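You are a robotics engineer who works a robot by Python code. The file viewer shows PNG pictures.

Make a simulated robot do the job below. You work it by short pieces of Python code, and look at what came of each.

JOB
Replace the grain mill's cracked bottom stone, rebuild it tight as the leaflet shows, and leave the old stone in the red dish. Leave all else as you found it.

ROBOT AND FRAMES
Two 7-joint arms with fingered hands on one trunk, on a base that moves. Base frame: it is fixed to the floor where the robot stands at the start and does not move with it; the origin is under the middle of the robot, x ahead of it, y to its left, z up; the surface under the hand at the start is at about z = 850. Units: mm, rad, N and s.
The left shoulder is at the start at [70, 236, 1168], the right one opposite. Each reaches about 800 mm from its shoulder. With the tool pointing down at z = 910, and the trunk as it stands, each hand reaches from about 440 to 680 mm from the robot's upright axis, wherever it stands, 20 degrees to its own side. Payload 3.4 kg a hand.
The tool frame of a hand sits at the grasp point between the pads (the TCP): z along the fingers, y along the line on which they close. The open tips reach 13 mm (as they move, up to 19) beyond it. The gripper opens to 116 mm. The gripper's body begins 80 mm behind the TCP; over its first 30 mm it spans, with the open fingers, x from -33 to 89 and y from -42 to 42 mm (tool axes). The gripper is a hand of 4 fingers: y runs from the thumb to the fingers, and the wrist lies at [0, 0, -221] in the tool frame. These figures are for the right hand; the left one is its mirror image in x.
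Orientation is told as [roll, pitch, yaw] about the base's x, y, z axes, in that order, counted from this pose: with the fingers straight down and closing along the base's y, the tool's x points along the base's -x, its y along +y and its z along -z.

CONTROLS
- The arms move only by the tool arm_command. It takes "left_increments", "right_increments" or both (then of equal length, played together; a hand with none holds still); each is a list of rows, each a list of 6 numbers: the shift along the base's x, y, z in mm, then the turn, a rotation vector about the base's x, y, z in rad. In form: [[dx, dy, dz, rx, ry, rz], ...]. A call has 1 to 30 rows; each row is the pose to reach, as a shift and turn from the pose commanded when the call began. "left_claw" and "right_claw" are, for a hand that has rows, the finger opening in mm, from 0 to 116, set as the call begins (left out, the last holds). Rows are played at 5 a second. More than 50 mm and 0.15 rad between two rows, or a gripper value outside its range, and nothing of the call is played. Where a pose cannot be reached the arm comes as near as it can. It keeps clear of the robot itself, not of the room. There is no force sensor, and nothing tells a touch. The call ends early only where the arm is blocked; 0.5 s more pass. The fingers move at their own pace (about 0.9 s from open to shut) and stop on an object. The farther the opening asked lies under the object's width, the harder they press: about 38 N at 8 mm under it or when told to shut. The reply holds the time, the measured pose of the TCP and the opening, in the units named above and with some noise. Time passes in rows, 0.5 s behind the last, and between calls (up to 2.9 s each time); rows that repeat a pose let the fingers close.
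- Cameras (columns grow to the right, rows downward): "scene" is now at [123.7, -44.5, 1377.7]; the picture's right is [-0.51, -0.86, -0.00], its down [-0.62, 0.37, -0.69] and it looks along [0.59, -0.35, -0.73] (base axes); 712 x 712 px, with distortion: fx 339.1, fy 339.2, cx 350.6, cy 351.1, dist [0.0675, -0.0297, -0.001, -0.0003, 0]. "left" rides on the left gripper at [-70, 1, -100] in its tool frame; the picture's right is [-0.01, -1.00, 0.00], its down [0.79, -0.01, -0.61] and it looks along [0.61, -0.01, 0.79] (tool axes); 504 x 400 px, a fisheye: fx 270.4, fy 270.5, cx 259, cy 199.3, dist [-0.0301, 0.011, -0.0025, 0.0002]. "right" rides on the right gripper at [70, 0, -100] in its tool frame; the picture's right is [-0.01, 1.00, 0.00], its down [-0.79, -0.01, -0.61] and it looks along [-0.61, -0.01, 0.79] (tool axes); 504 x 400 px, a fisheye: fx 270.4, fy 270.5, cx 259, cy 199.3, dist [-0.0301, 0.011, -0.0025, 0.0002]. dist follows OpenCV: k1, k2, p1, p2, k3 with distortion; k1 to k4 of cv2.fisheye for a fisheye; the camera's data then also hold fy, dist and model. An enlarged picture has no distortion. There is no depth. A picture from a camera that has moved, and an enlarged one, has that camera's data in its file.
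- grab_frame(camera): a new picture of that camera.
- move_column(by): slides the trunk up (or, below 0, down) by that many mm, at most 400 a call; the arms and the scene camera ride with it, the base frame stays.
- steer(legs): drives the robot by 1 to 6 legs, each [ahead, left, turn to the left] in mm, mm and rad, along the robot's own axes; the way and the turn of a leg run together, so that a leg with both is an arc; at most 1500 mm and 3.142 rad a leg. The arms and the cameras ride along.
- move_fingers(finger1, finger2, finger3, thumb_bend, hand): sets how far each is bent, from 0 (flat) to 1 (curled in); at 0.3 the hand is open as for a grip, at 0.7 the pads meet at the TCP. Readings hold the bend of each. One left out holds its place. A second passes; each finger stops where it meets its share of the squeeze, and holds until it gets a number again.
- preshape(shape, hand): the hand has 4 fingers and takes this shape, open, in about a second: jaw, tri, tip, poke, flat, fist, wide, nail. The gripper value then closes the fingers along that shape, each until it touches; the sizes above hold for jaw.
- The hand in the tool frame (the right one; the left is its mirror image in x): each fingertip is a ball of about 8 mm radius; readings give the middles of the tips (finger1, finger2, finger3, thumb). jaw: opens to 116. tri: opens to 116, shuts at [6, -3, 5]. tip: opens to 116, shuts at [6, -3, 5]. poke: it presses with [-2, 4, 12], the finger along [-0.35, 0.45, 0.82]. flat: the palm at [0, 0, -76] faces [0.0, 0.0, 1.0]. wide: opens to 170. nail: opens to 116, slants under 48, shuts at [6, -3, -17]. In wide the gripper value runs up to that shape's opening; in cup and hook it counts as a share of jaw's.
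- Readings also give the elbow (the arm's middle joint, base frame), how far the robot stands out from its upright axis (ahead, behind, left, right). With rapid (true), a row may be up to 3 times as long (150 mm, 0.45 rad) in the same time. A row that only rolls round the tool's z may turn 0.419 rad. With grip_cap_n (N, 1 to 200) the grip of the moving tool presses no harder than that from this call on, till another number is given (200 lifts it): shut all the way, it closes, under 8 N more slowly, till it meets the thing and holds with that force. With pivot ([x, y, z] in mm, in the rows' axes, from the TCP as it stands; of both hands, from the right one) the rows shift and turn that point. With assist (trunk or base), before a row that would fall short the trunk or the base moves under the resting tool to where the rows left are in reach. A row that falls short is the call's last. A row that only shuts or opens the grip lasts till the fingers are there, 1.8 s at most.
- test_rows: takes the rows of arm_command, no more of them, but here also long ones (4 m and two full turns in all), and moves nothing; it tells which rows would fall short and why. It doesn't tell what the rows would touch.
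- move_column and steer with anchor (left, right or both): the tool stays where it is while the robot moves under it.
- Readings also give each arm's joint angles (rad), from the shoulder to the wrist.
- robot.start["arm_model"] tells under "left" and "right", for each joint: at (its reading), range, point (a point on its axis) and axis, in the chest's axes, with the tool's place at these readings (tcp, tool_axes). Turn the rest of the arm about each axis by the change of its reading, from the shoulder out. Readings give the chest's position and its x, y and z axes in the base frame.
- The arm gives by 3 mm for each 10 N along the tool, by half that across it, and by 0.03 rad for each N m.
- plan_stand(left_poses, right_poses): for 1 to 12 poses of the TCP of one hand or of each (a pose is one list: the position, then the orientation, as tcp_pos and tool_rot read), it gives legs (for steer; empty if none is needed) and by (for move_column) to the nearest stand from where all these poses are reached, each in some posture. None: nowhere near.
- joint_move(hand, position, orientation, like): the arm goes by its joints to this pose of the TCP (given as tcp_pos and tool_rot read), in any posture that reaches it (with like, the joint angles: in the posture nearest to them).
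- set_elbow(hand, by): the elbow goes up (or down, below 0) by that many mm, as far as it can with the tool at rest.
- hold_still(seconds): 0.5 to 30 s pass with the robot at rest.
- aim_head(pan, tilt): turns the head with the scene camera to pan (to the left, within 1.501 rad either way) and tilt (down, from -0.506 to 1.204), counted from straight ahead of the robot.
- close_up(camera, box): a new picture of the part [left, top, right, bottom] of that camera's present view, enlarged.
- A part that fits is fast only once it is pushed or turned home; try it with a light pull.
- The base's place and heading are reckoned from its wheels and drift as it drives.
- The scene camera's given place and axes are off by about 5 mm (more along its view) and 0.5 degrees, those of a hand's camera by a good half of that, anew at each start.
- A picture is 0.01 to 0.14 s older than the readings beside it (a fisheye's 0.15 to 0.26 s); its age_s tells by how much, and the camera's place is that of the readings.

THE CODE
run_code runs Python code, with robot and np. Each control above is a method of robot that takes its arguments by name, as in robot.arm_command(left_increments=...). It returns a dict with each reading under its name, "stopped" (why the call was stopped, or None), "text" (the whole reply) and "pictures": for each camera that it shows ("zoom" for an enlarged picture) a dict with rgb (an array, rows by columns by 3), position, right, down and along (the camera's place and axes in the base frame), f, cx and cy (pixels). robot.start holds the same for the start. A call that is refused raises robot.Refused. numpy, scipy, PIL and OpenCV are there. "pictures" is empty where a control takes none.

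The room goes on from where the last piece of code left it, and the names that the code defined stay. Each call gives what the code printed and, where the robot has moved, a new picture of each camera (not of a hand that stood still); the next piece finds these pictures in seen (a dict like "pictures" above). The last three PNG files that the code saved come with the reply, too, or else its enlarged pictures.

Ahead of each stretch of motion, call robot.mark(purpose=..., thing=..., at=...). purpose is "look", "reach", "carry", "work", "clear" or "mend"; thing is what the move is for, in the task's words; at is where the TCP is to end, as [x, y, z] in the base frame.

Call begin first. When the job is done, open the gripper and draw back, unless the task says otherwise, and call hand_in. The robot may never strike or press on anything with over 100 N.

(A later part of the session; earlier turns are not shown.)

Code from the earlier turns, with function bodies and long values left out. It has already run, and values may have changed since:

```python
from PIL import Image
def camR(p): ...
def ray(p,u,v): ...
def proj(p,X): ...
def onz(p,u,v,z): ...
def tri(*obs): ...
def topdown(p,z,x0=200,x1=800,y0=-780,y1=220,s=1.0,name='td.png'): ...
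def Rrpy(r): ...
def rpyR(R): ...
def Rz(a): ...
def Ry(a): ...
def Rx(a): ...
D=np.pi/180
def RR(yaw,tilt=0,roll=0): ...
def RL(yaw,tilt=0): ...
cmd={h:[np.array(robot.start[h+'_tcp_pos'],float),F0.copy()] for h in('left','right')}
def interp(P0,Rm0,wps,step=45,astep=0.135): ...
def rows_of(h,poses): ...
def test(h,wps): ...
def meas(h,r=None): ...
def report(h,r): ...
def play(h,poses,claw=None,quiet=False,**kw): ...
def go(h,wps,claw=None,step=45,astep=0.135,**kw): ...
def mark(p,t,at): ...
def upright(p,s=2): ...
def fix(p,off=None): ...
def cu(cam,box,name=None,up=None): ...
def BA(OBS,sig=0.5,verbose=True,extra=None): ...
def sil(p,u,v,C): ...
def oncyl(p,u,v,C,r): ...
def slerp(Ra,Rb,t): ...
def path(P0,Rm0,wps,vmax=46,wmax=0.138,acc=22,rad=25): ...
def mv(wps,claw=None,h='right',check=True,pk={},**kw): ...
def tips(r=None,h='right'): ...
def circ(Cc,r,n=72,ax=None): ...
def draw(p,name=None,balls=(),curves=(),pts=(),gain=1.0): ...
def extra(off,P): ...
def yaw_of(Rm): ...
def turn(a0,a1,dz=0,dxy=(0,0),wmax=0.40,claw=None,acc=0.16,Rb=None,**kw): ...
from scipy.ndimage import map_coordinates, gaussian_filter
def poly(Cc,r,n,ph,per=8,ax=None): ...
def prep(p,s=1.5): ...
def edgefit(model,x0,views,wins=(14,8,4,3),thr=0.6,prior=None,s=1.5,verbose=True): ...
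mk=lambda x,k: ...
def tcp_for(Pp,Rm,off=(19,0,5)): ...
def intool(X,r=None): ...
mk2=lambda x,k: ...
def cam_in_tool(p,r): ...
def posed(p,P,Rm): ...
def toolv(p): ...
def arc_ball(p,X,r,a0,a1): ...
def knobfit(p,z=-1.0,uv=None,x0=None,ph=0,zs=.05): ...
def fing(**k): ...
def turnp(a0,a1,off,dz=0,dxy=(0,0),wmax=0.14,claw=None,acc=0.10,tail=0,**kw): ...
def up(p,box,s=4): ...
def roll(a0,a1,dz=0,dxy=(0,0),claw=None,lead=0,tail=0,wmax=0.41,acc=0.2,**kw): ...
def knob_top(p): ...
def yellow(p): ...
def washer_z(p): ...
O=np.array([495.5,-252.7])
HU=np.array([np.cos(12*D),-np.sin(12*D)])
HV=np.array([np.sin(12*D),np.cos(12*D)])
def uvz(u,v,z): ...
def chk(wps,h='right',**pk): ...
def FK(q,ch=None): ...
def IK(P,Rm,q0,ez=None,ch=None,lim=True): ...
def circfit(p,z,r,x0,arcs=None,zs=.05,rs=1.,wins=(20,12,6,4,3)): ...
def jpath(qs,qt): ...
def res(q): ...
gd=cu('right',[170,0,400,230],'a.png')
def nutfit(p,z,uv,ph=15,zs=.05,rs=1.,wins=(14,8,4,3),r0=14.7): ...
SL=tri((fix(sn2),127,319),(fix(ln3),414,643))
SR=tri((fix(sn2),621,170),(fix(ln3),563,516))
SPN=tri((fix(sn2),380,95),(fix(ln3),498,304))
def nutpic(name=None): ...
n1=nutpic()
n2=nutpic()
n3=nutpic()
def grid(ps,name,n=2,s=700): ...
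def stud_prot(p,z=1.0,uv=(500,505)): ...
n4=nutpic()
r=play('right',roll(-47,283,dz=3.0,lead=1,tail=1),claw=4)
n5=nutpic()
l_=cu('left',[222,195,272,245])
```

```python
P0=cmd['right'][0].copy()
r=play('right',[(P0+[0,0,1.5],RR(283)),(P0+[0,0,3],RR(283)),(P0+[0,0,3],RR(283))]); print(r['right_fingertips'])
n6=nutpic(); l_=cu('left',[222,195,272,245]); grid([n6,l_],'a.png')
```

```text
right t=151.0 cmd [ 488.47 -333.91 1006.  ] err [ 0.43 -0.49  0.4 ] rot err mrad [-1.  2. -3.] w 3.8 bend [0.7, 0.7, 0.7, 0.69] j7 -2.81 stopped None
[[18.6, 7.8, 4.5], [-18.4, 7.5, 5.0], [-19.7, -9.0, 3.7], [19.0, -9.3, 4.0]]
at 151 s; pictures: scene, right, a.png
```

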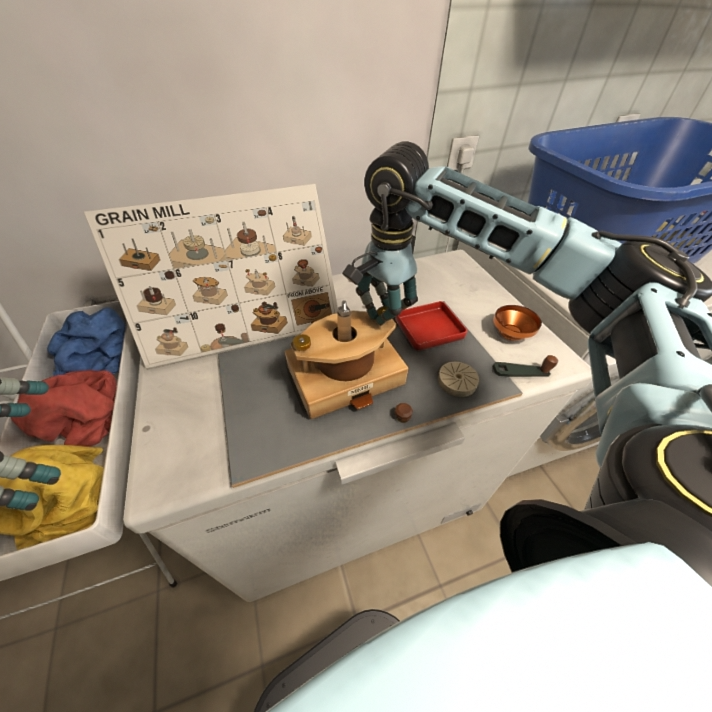

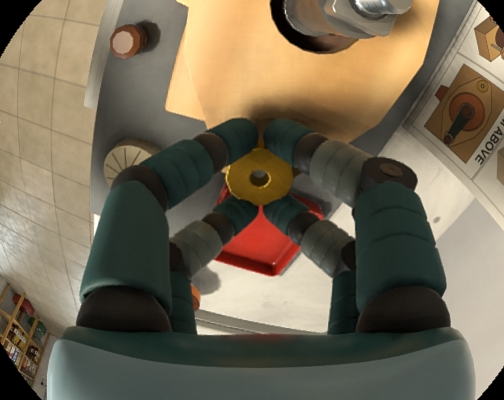

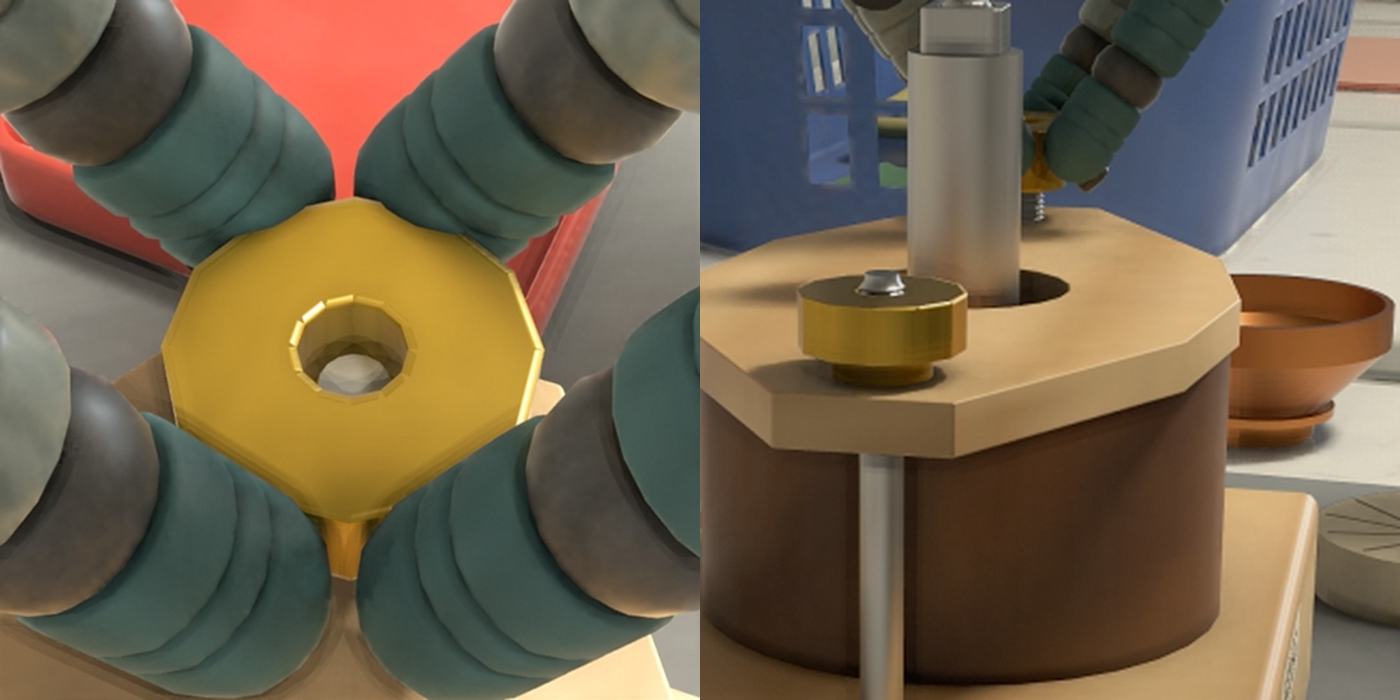

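```python
def touv(X): d=np.array(X)[:2]-O; return np.array([d@HU,d@HV])
q=fix(gd)
for n,uv,z in [('dish BL',(490,66),879),('dish BR',(768,30),879),('dish FR',(842,250),879),('dish FL',(512,300),879),('dish FL bottom',(520,322),859),('dish FR bottom',(826,281),859),('base FR top',(243,590),916),('base BR top',(276,150),916),('stone',(664,608),877),('knob',(128,882),884)]:
    X=onz(q,*uv,z); print(n,X,touv(X))
print('mill now',touv(SL[0]),touv(SR[0]),touv(SPN[0]))
NUTR_ON=(np.array([488.47,-333.91]),)
PNR=uvz(-15,-150,875.5); P0=cmd['right'][0].copy()
wps=[(P0+[0,0,20],RR(283),10,6),(uvz(-12,-135,1040),RR(200),None,25),(uvz(-15,-152,1025),RR(85),None,20),(PNR+[0,0,60],RR(78)),(PNR+[0,0,8],RR(78),20,3),(PNR,RR(78),4)]
print(chk(wps))
```

```text
dish BL [ 586.52 -442.76  879.  ] [ 128.54 -166.99]
dish BR [ 564.01 -565.56  879.  ] [ 132.06 -291.78]
dish FR [ 454.68 -543.63  879.  ] [  20.56 -293.06]
dish FL [ 477.7  -423.43  879.  ] [  18.08 -170.7 ]
dish FL bottom [ 477.63 -424.08  859.  ] [  18.15 -171.35]
dish FR bottom [ 452.85 -540.02  859.  ] [  18.02 -289.91]
base FR top [ 407.43 -338.82  916.  ] [ -68.24 -102.55]
base BR top [ 542.96 -360.25  916.  ] [ 68.78 -95.33]
stone [ 370.65 -440.02  877.  ] [ -83.18 -209.18]
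knob [ 361.39 -296.99  884.  ] [-121.97  -71.2 ]
mill now [-4.89 74.22] [  7.86 -80.94] [ 2.2  -3.22]
right hand would fall short: row 23, 24, 25, 26, 27, 28, 29, 30 (row 23: joint 7 at its end (1 is at the shoulder); short by 1.0 mm and 2.985 rad; another posture of the arm reaches the last pose; with assist the robot looks for a
at 151 s; pictures: scene
```

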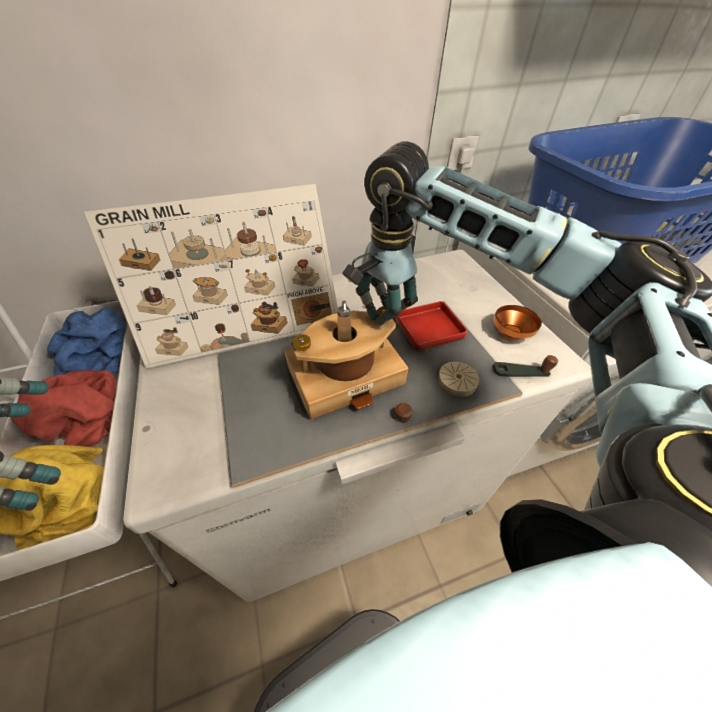

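```python
def rows_unw(h,poses):
    rows=rows_of(h,poses); prev=np.zeros(3)
    for row in rows:
        v=np.array(row[3:]); a=np.linalg.norm(v)
        if a>1e-6:
            c=[v/a*(a+2*np.pi*k) for k in (-1,0,1)]; v=min(c,key=lambda w:np.linalg.norm(w-prev))
        row[3:]=[float(t) for t in v]; prev=v
    return rows
def chkps(ps,h='right'):
    sub=ps if len(ps)<=30 else [ps[int(round(i))] for i in np.linspace(0,len(ps)-1,30)]
    return robot.test_rows(**{h+'_increments':rows_unw(h,sub)})['text'].split('\n')[0][:260]
def chk(wps,h='right',**pk): return chkps(path(cmd[h][0],cmd[h][1],wps,**pk),h)
def mv(wps,claw=None,h='right',pk={},tail=0,**kw):
    ps=path(cmd[h][0],cmd[h][1],wps,**pk); t=chkps(ps,h)
    if 'every row is in reach' not in t: raise RuntimeError(t)
    return play(h,ps+[ps[-1]]*tail,claw,**kw)
PNR=uvz(-15,-148,875.5)
wps=[(P0+[0,0,20],RR(283),10,6),(uvz(-5,-125,1040),RR(195),None,20),(uvz(-15,-150,1020),RR(105),None,20),(PNR+[0,0,70],RR(88)),(PNR+[0,0,8],RR(88),20,3),(PNR,RR(88),4)]
mark('carry','right nut',PNR)
try:
    r=mv(wps,pk=dict(wmax=0.33))
except robot.Refused as e:
    print('refused',e); r=mv(wps)
n7=nutpic(); s_=cu('scene',[380,330,470,420]); grid([n7,s_],'a.png')
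```

```text
refused row 3 steps farther than a row can; nothing moved
right t=157.7 cmd [ 450.06 -394.35  886.44] err [-1.86 -1.65 -0.74] rot err mrad [-2.  6.  2.] w 2.8 bend [0.69, 0.7, 0.69, 0.69] j7 0.454 stopped None
right t=158.6 cmd [ 450.06 -394.35  875.5 ] err [-1.06  0.05  0.4 ] rot err mrad [-2.  4.  2.] w 3.1 bend [0.69, 0.7, 0.69, 0.69] j7 0.454 stopped None
at 159 s; pictures: scene, right, a.png
```

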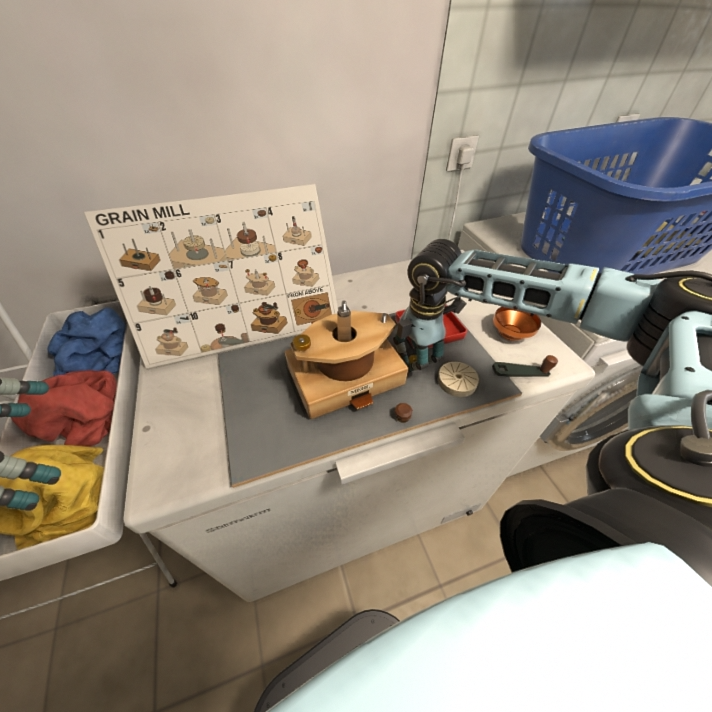

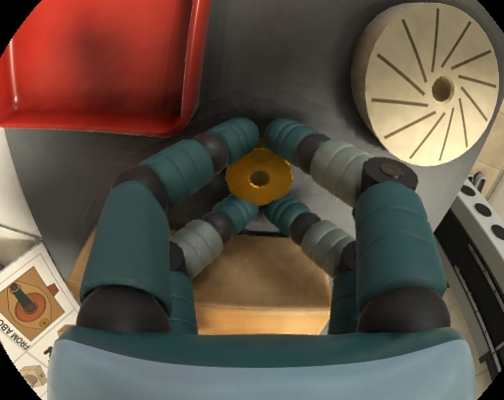

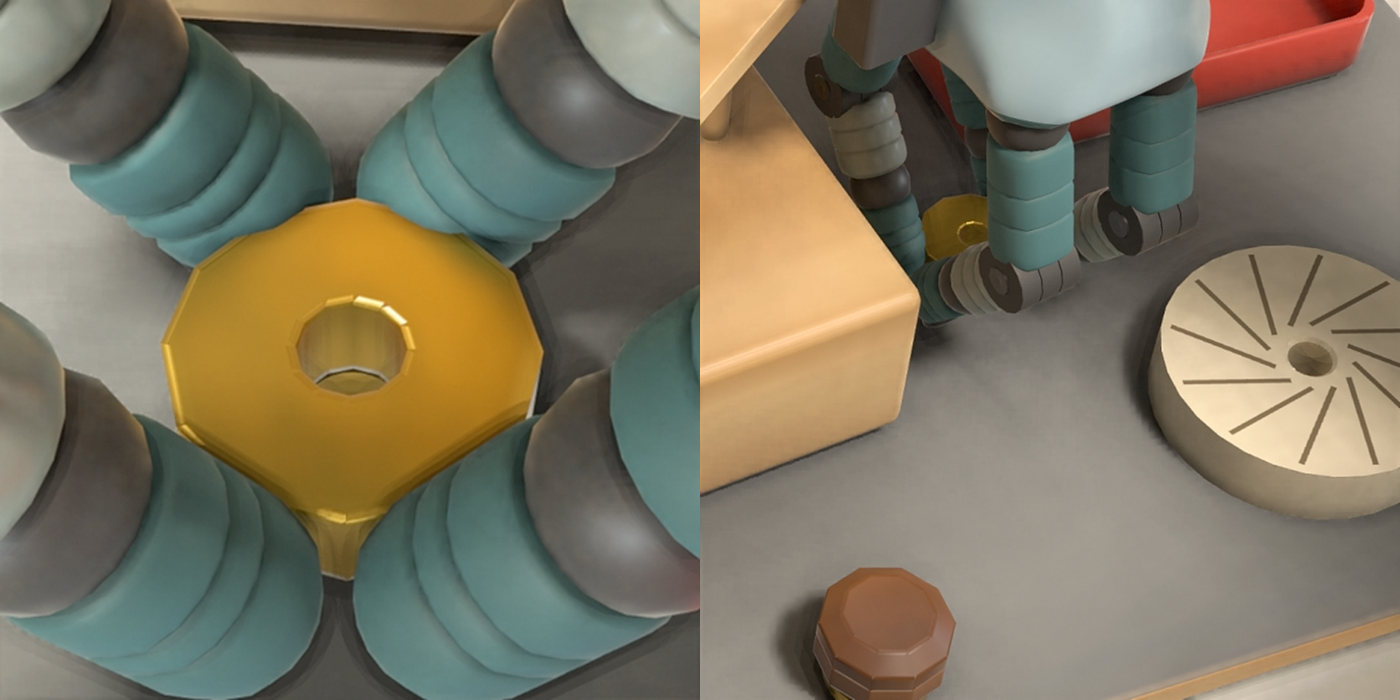

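```python
P0=cmd['right'][0].copy()
mark('clear','right nut',P0+[0,0,100])
r=play('right',[(P0-[0,0,.5],RR(88))],claw=32); NUTR_DOWN=(cmd['right'][0].copy(),88)
n8=nutpic(); print(stud_prot(n8)[0])
ERR=np.array([-0.8,0.8,0.0])
AL=np.r_[506.2,-179.1,997.4]-ERR
mark('reach','left nut',AL)
wps=[(P0+[0,0,30],RR(88),20,10),(np.r_[P0[:2],1075],RR(70),None,50),(uvz(-25,20,1080),RR(5),None,40),(AL+[0,0,50],RR(-28),None,15),(AL+[0,0,22],RR(-28),14)]
r=mv(wps,tail=1); print(r['right_joint angles'])
gn=cu('right',[190,70,330,210]); x,I=nutfit(gn,23.0,(500,500),ph=5,r0=15.1,wins=(30,20,12,6,4)); l_=cu('left',[222,195,272,245]); grid([I,l_],'a.png')
```

```text
right t=160.0 cmd [ 450.06 -394.35  875.  ] err [-1.66  0.05 -0.5 ] rot err mrad [-2.  4.  2.] w 31.1 bend [0.59, 0.59, 0.59, 0.59] j7 0.456 stopped None
[-0.21 -1.03 15.55 31.2 ]
right t=165.1 cmd [ 507.  -179.9 1019.4] err [-0.7  1.2 -0.1] rot err mrad [0. 2. 3.] w 30.0 bend [0.59, 0.59, 0.59, 0.6] j7 2.937 stopped None
[1.342, 0.668, -1.105, 1.62, -1.744, 1.894, 2.937]
fit [12.07 -0.36 15.62  7.25 23.  ] n [38] inl 0.53
at 165 s; pictures: scene, right, a.png
```

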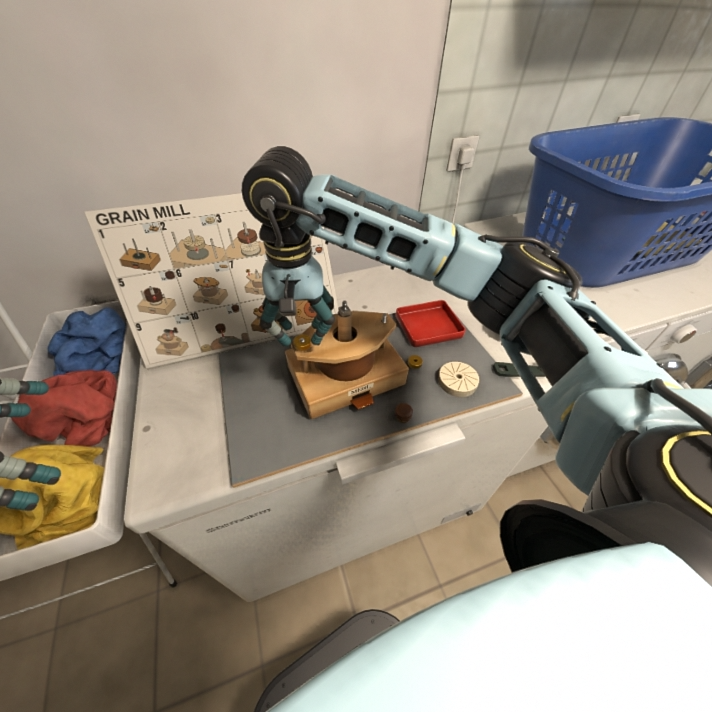

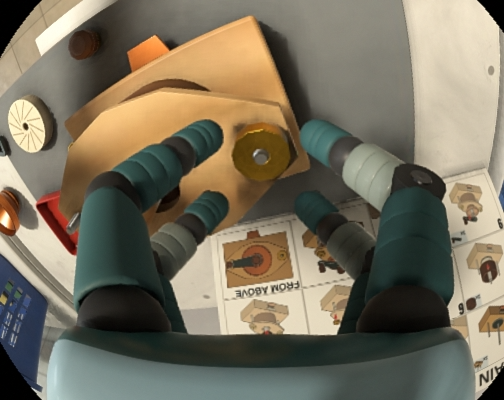

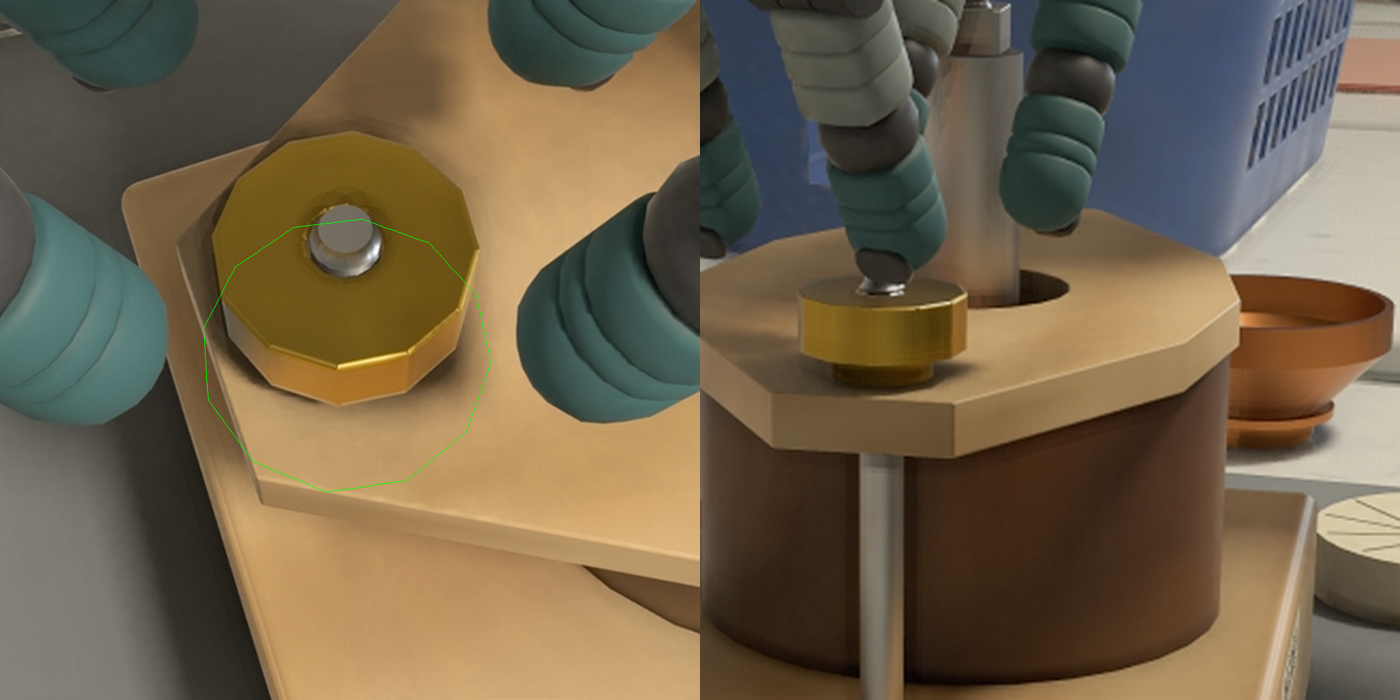

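```python
x,I=nutfit(gn,23.0,(498,350),ph=3,r0=15.1,wins=(12,6,4,3)); NUTL_TIGHT=(x.copy(),-28); ltight=l_
AL2=AL+RR(-28)@np.array([x[0],x[1],0]); print(AL2)
r=mv([(AL2+[0,0,8],RR(-28),12,3),(AL2,RR(-28),6)])
r=play('right',[(AL2,RR(-28))],claw=4,grip_cap_n=12); print(r['right_fingertips'],r['chest position'])
m1=nutpic(); print(stud_prot(m1))
mark('work','left nut',AL2)
r=play('right',roll(-28,-8,wmax=0.08,tail=1)); print(r['right_fingertips'],r['chest position'])
m2=nutpic(); print(stud_prot(m2)); l_=cu('left',[222,195,272,245]); grid([I,m1,m2,l_],'a.png')
```

```text
fit [-0.81 -0.29 15.03  3.2  23.  ] n [66] inl 0.82
[ 507.58 -180.54  997.4 ]
right t=166.0 cmd [ 507.58 -180.54  997.4 ] err [-0.28  0.54  0.6 ] rot err mrad [0. 2. 3.] w 30.0 bend [0.59, 0.59, 0.59, 0.6] j7 2.934 stopped None
right t=167.6 cmd [ 507.58 -180.54  997.4 ] err [ 0.72 -0.96 -0.8 ] rot err mrad [1. 0. 7.] w 8.1 bend [0.68, 0.71, 0.71, 0.68] j7 2.934 stopped None
[[19.4, 10.7, 4.3], [-19.1, 7.3, 2.1], [-19.6, -6.6, 2.3], [18.9, -9.1, 4.3]] [2.8, 1.3, 1191.7]
(array([ 0.48,  0.79, 14.83, 21.48]), np.float64(2.7993400256519614), (np.float64(-15.9), 8047))
right t=169.4 cmd [ 507.58 -180.54  997.4 ] err [ 0.52  1.54 -0.3 ] rot err mrad [-1.  5.  2.] w 5.5 bend [0.7, 0.71, 0.72, 0.76] j7 2.588 stopped None
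[[18.8, 9.1, 3.3], [-19.3, 7.1, 3.2], [-18.4, -5.5, 2.0], [19.0, -4.4, 2.4]] [3.8, 1.2, 1191.7]
(array([ 0.77, -0.17, 14.53, 23.78]), np.float64(0.5590769676252356), (np.float64(9.7), 1015874))
at 169 s; pictures: scene, right, a.png
```

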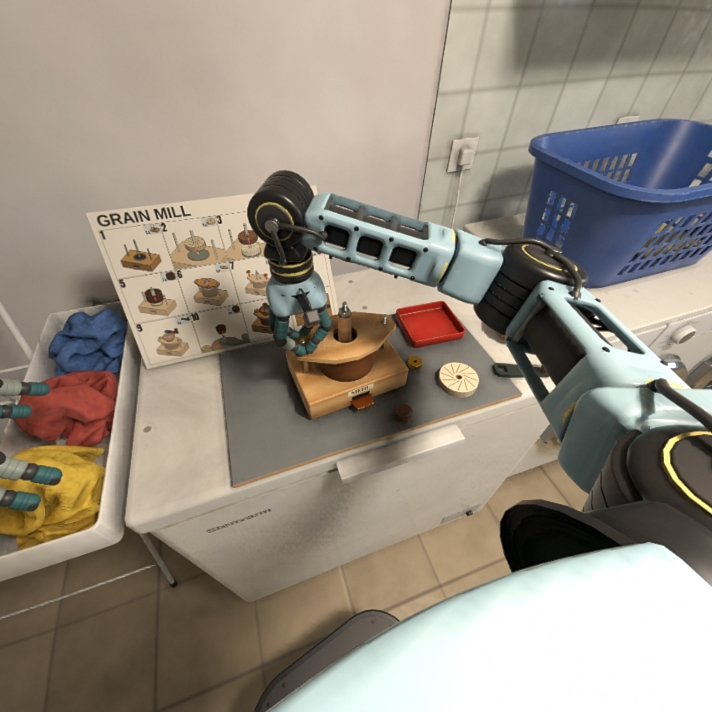

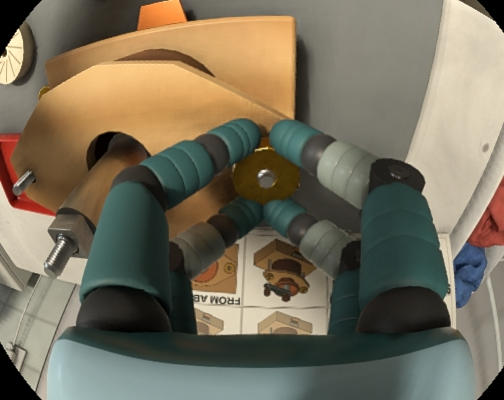

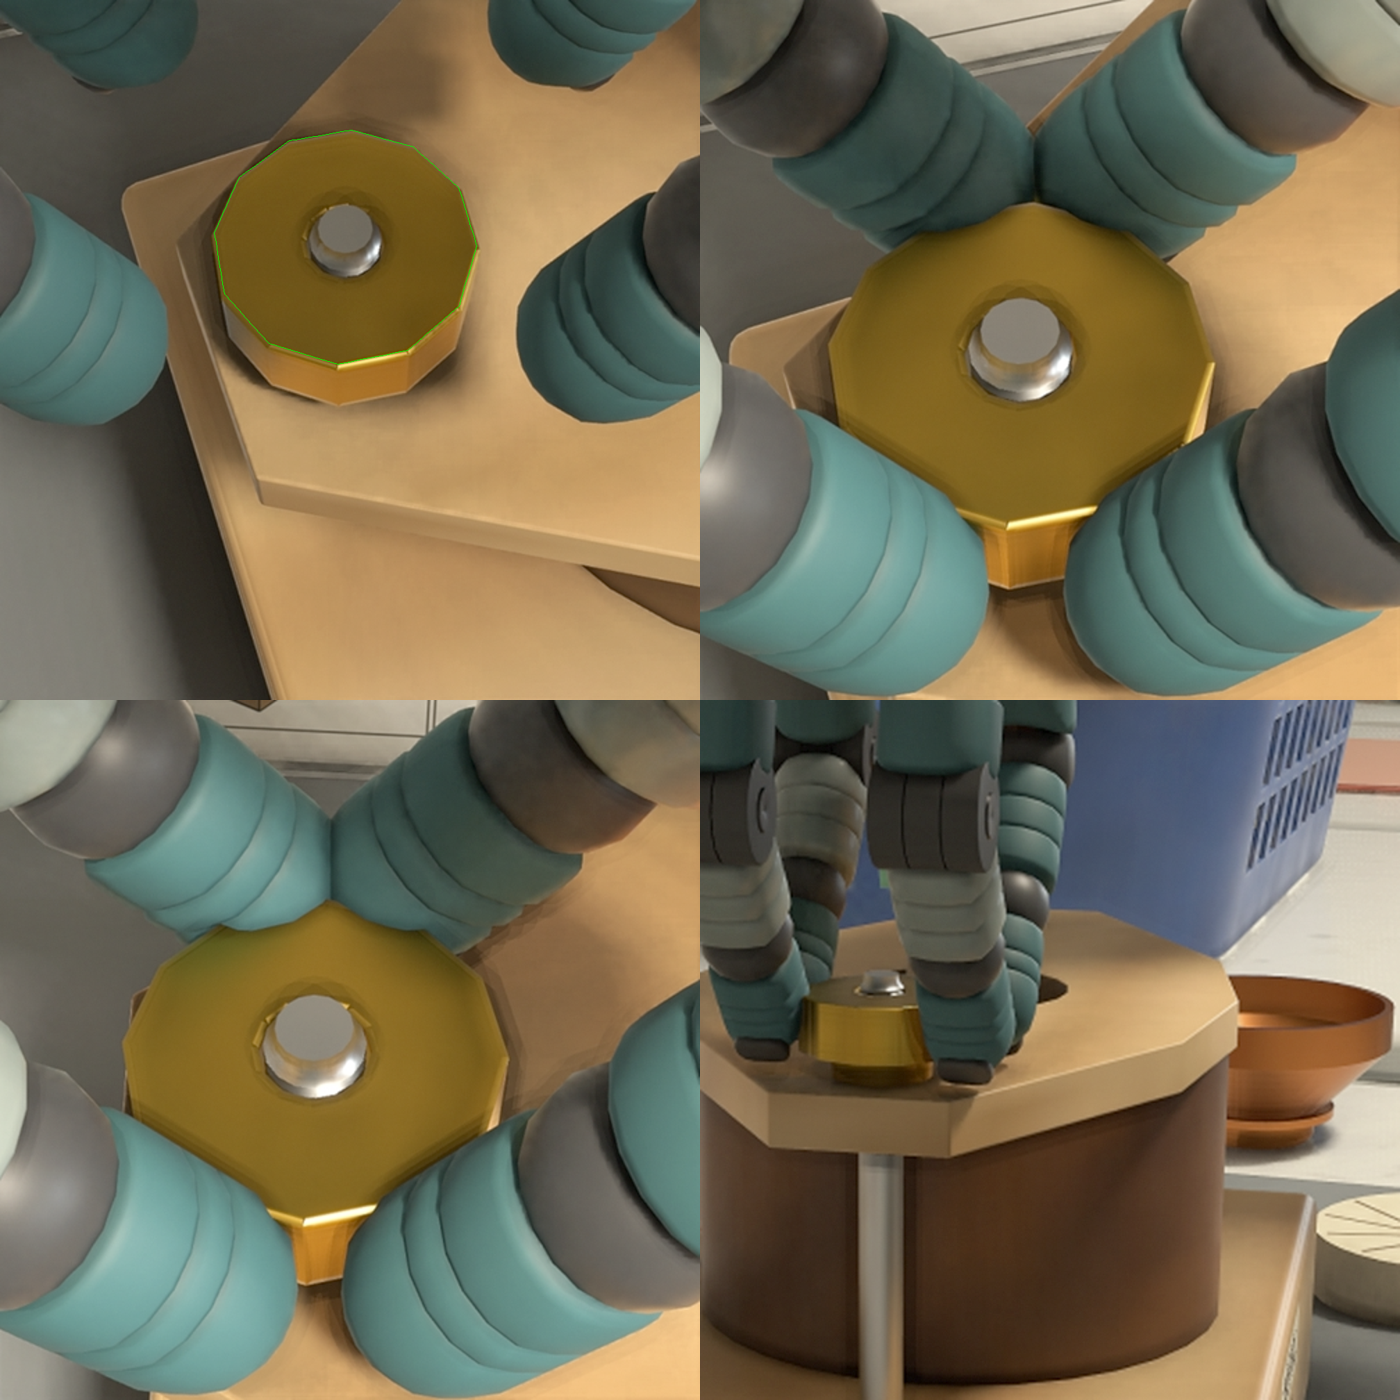

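```python
r=play('right',roll(-8,302,dz=0.8,tail=1)); print(r['right_fingertips'])
ms=[nutpic()]
for k,(dzb,dzf) in enumerate([(-0.4,1.3),(-0.1,1.6)]):
    r=play('right',roll(302,-28,dz=dzb,lead=1),claw=30,quiet=True)
    r=play('right',roll(-28,302,dz=dzf,lead=1,tail=1),claw=4,grip_cap_n=8); print(r['right_fingertips'])
    ms.append(nutpic())
l_=cu('left',[222,195,272,245]); grid(ms+[l_],'a.png')
```

```text
right t=173.0 cmd [ 507.58 -180.54  998.2 ] err [ 0.02  1.24 -0.4 ] rot err mrad [-2. -1.  1.] w 5.4 bend [0.7, 0.71, 0.71, 0.75] j7 -2.812 stopped None
[[18.7, 7.4, 4.4], [-19.0, 6.4, 2.2], [-19.1, -7.1, 1.6], [19.0, -5.6, 2.9]]
right t=182.7 cmd [ 507.58 -180.54  999.1 ] err [-0.18 -0.76  1.2 ] rot err mrad [-1.  0.  6.] w 3.8 bend [0.69, 0.7, 0.7, 0.69] j7 -2.815 stopped None
[[19.7, 10.4, 4.1], [-18.5, 8.7, 4.3], [-19.5, -8.0, 4.3], [19.1, -8.5, 3.9]]
right t=192.2 cmd [ 507.58 -180.54 1000.6 ] err [-0.68  1.74  0.2 ] rot err mrad [-2.  1.  3.] w 3.5 bend [0.69, 0.7, 0.69, 0.71] j7 -2.812 stopped None
[[18.9, 10.3, 4.0], [-19.2, 9.5, 4.4], [-18.6, -9.1, 4.1], [19.3, -7.8, 4.2]]
at 192 s; pictures: scene, right, a.png
```

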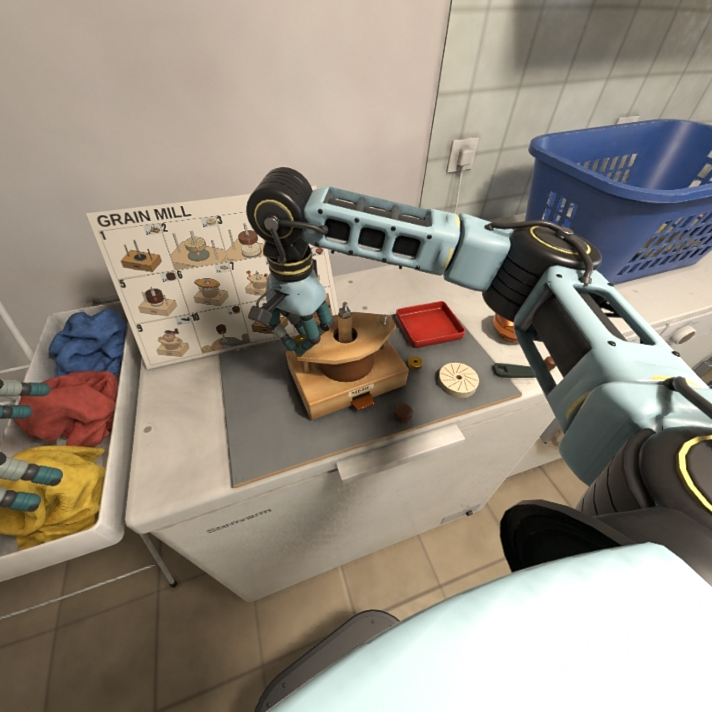

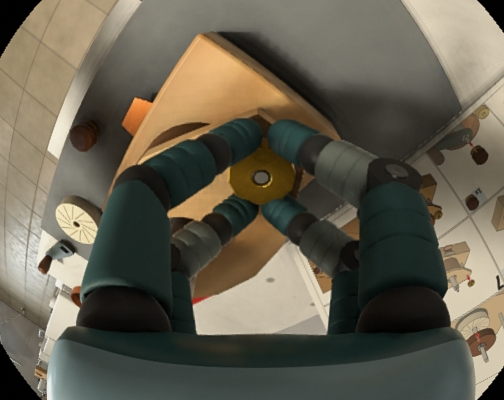

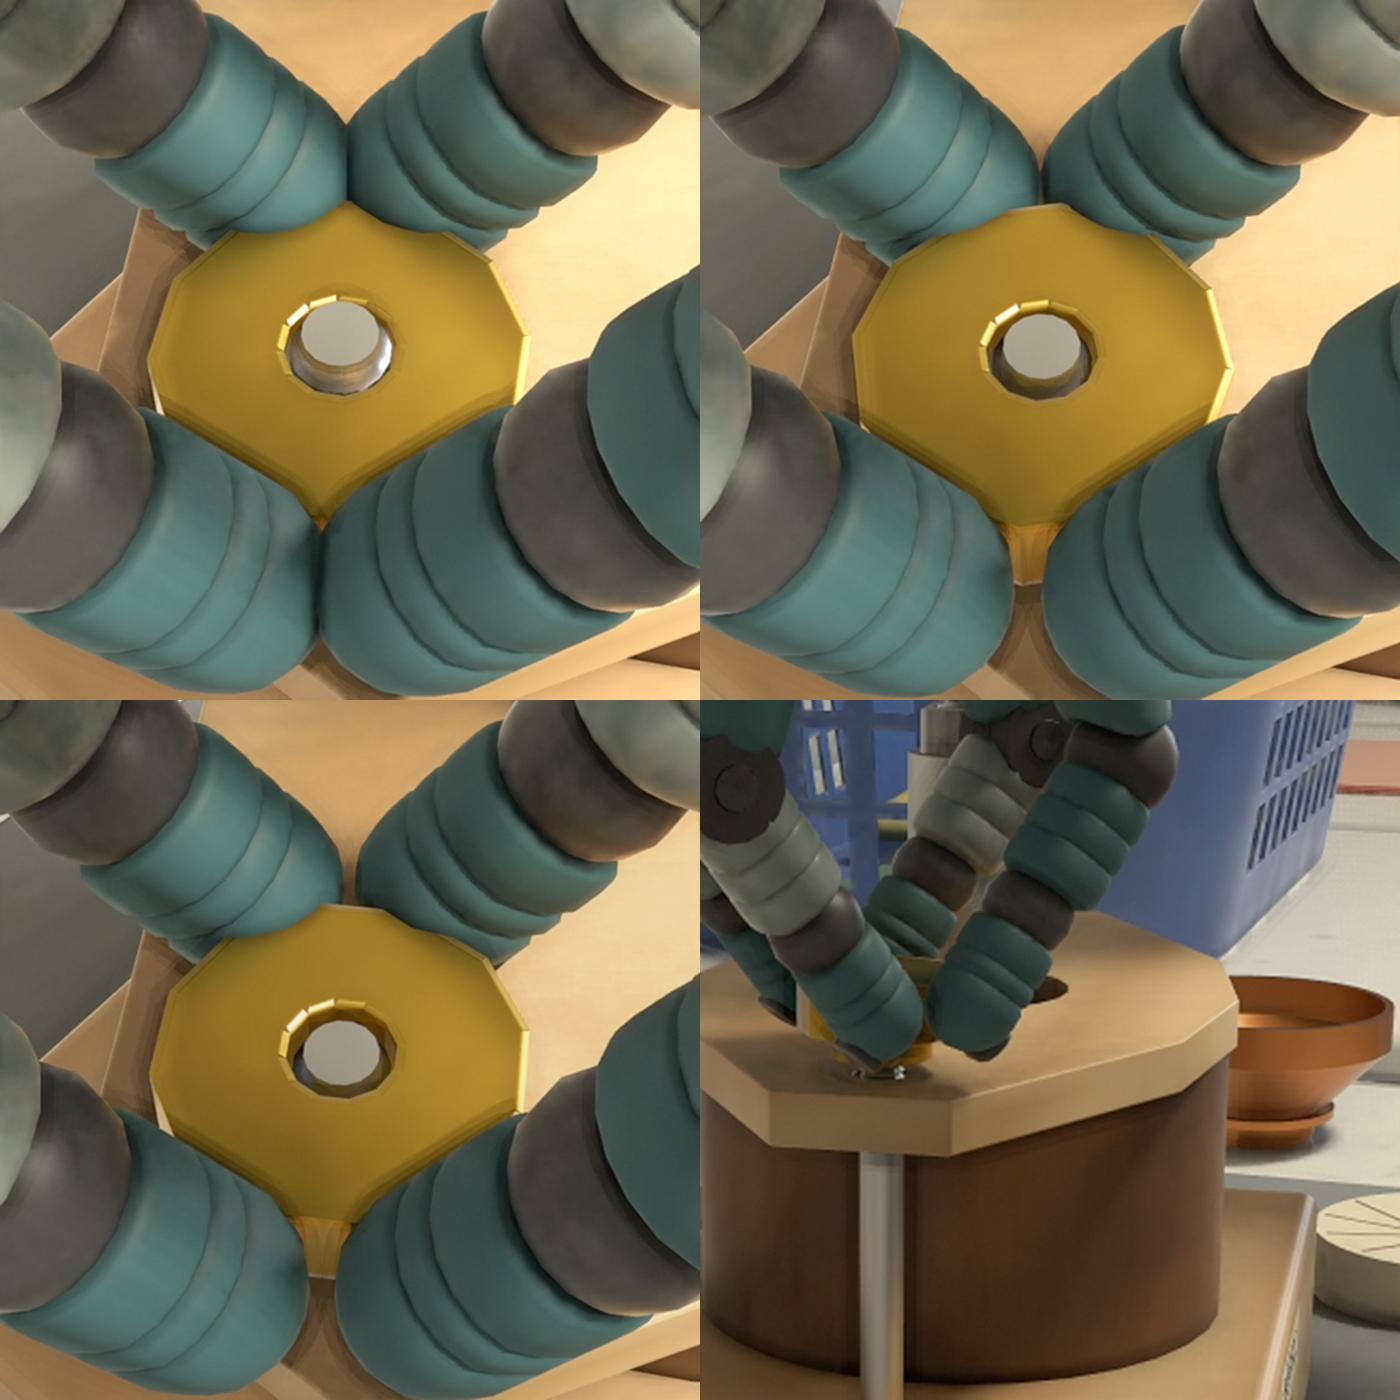

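```python
r=play('right',roll(302,-28,dz=-0.6,lead=1),claw=30,quiet=True)
r=play('right',roll(-28,168,dz=3.2,lead=1,tail=1),claw=4); print(r['right_fingertips'])
m5=nutpic(); l2_=cu('left',[222,195,272,245]); grid([ms[2],m5,l_,l2_],'a.png')
```

```text
right t=200.5 cmd [ 507.58 -180.54 1003.2 ] err [-1.58 -1.16  1.  ] rot err mrad [-3.  3.  2.] w 4.0 bend [0.7, 0.71, 0.7, 0.69] j7 -0.476 stopped None
[[19.4, 7.7, 3.3], [-18.7, 7.7, 3.7], [-19.4, -8.1, 3.6], [19.1, -8.9, 4.4]]
at 200 s; pictures: scene, right, a.png
```

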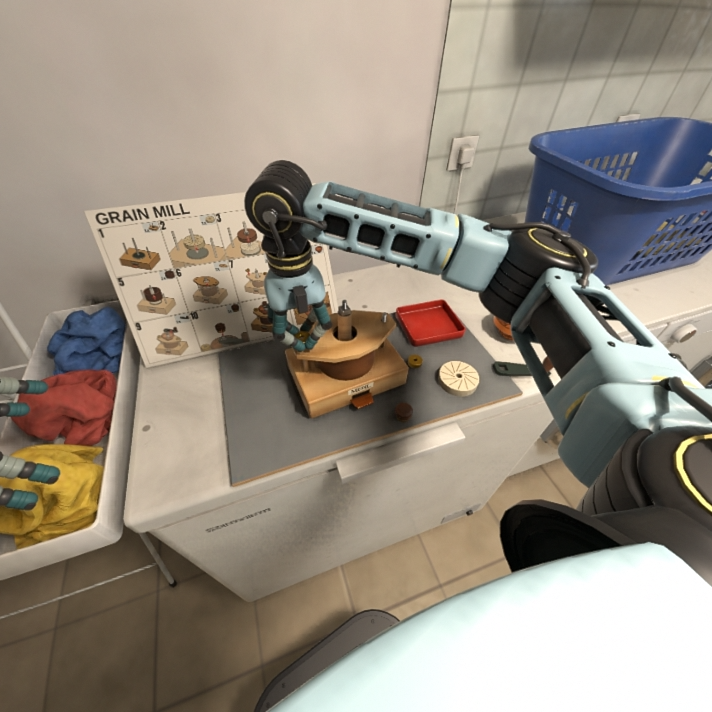

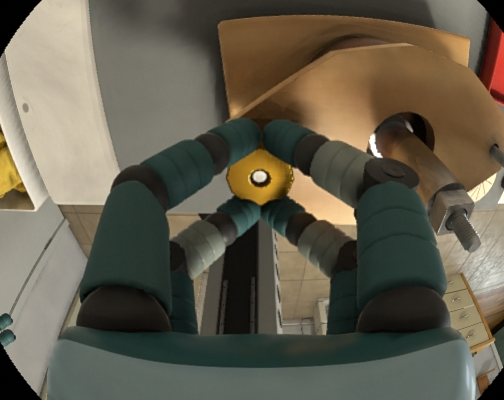

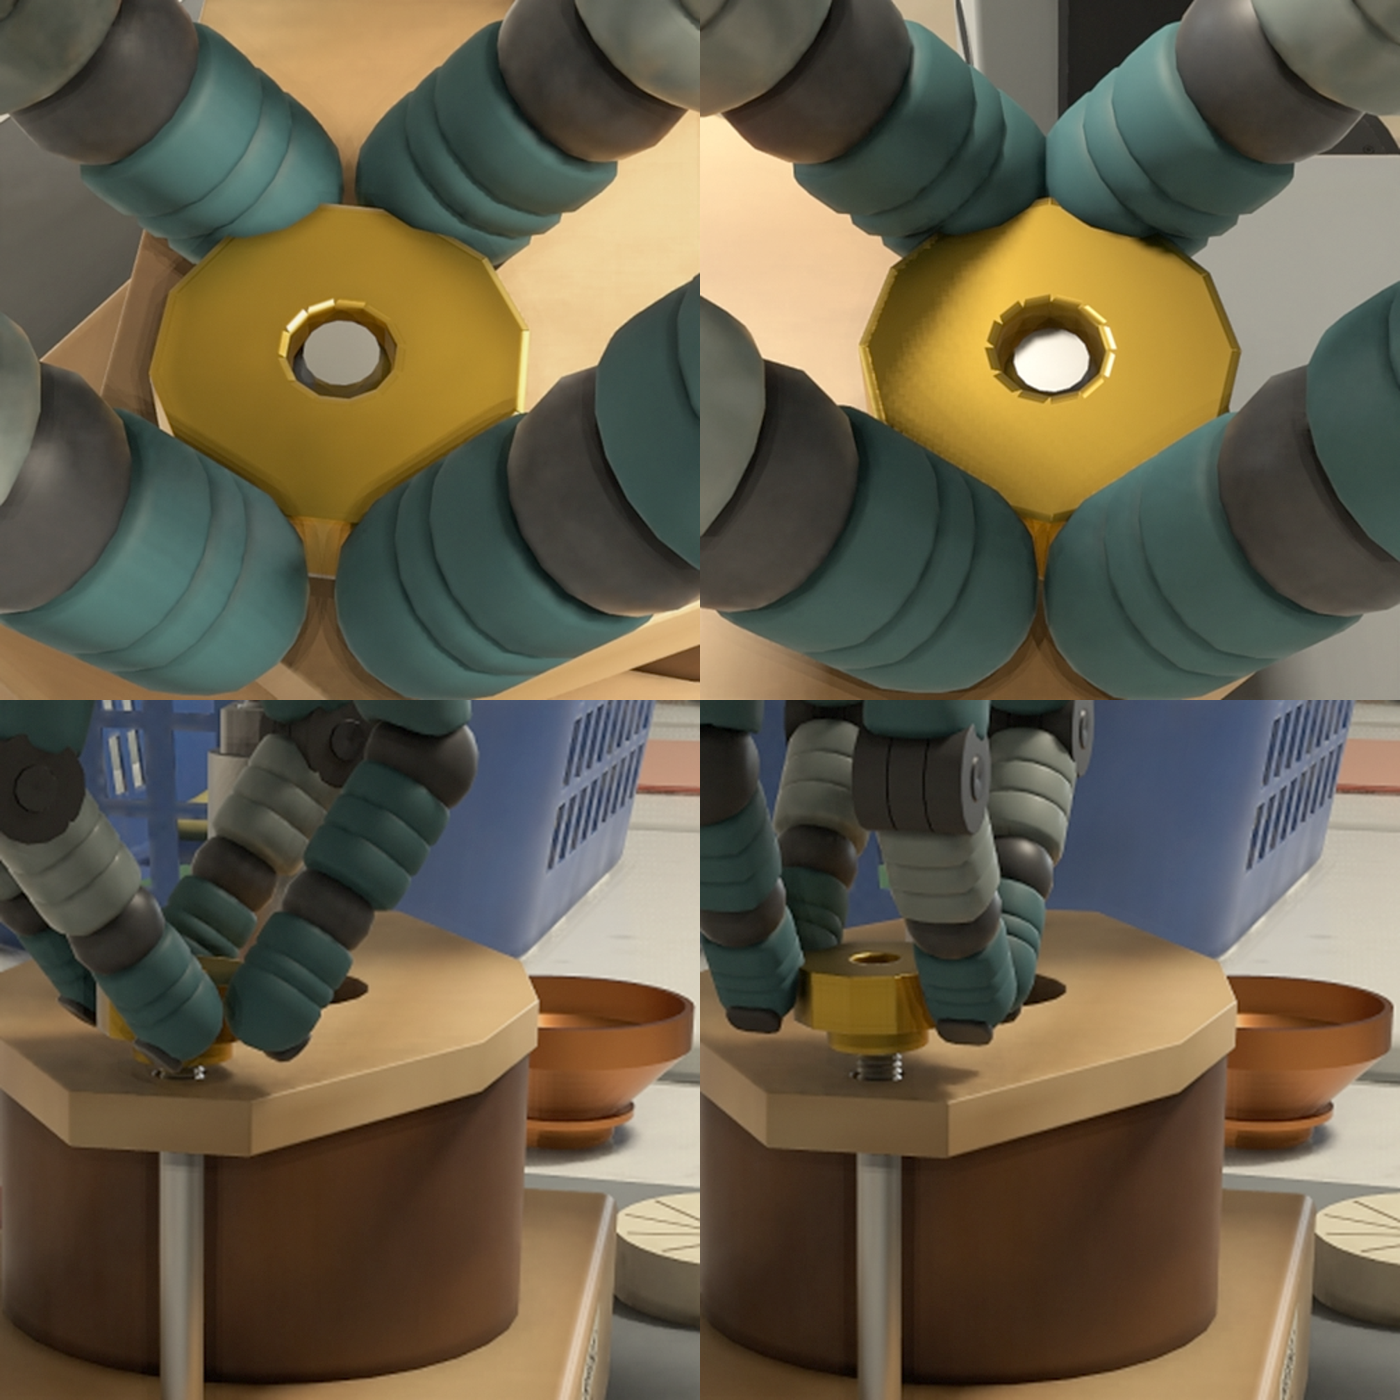

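```python
P0=cmd['right'][0].copy(); NUTL_ON=P0[:2].copy()
PNL=uvz(-2,150,875.3)
wps=[(P0+[0,0,20],RR(168),10,6),(uvz(-2,140,1030),RR(235),None,25),(uvz(-2,152,980),RR(258),None,20),(PNL+[0,0,8],RR(258),30,3),(PNL,RR(258),4)]
mark('carry','left nut',PNL)
r=mv(wps); print(r['right_joint angles'])
n7=nutpic(); s_=cu('scene',[230,320,320,410]); l_=cu('left',[210,85,310,185]); grid([n7,s_,l_],'a.png')
```

```text
right t=204.6 cmd [ 524.73 -105.56  875.3 ] err [ 1.57 -1.34  0.8 ] rot err mrad [-2.  0. -1.] w 3.6 bend [0.69, 0.7, 0.7, 0.69] j7 -2.002 stopped None
[1.297, 0.463, -1.456, 1.4, -1.813, 1.518, -2.002]
at 205 s; pictures: scene, right, a.png
```

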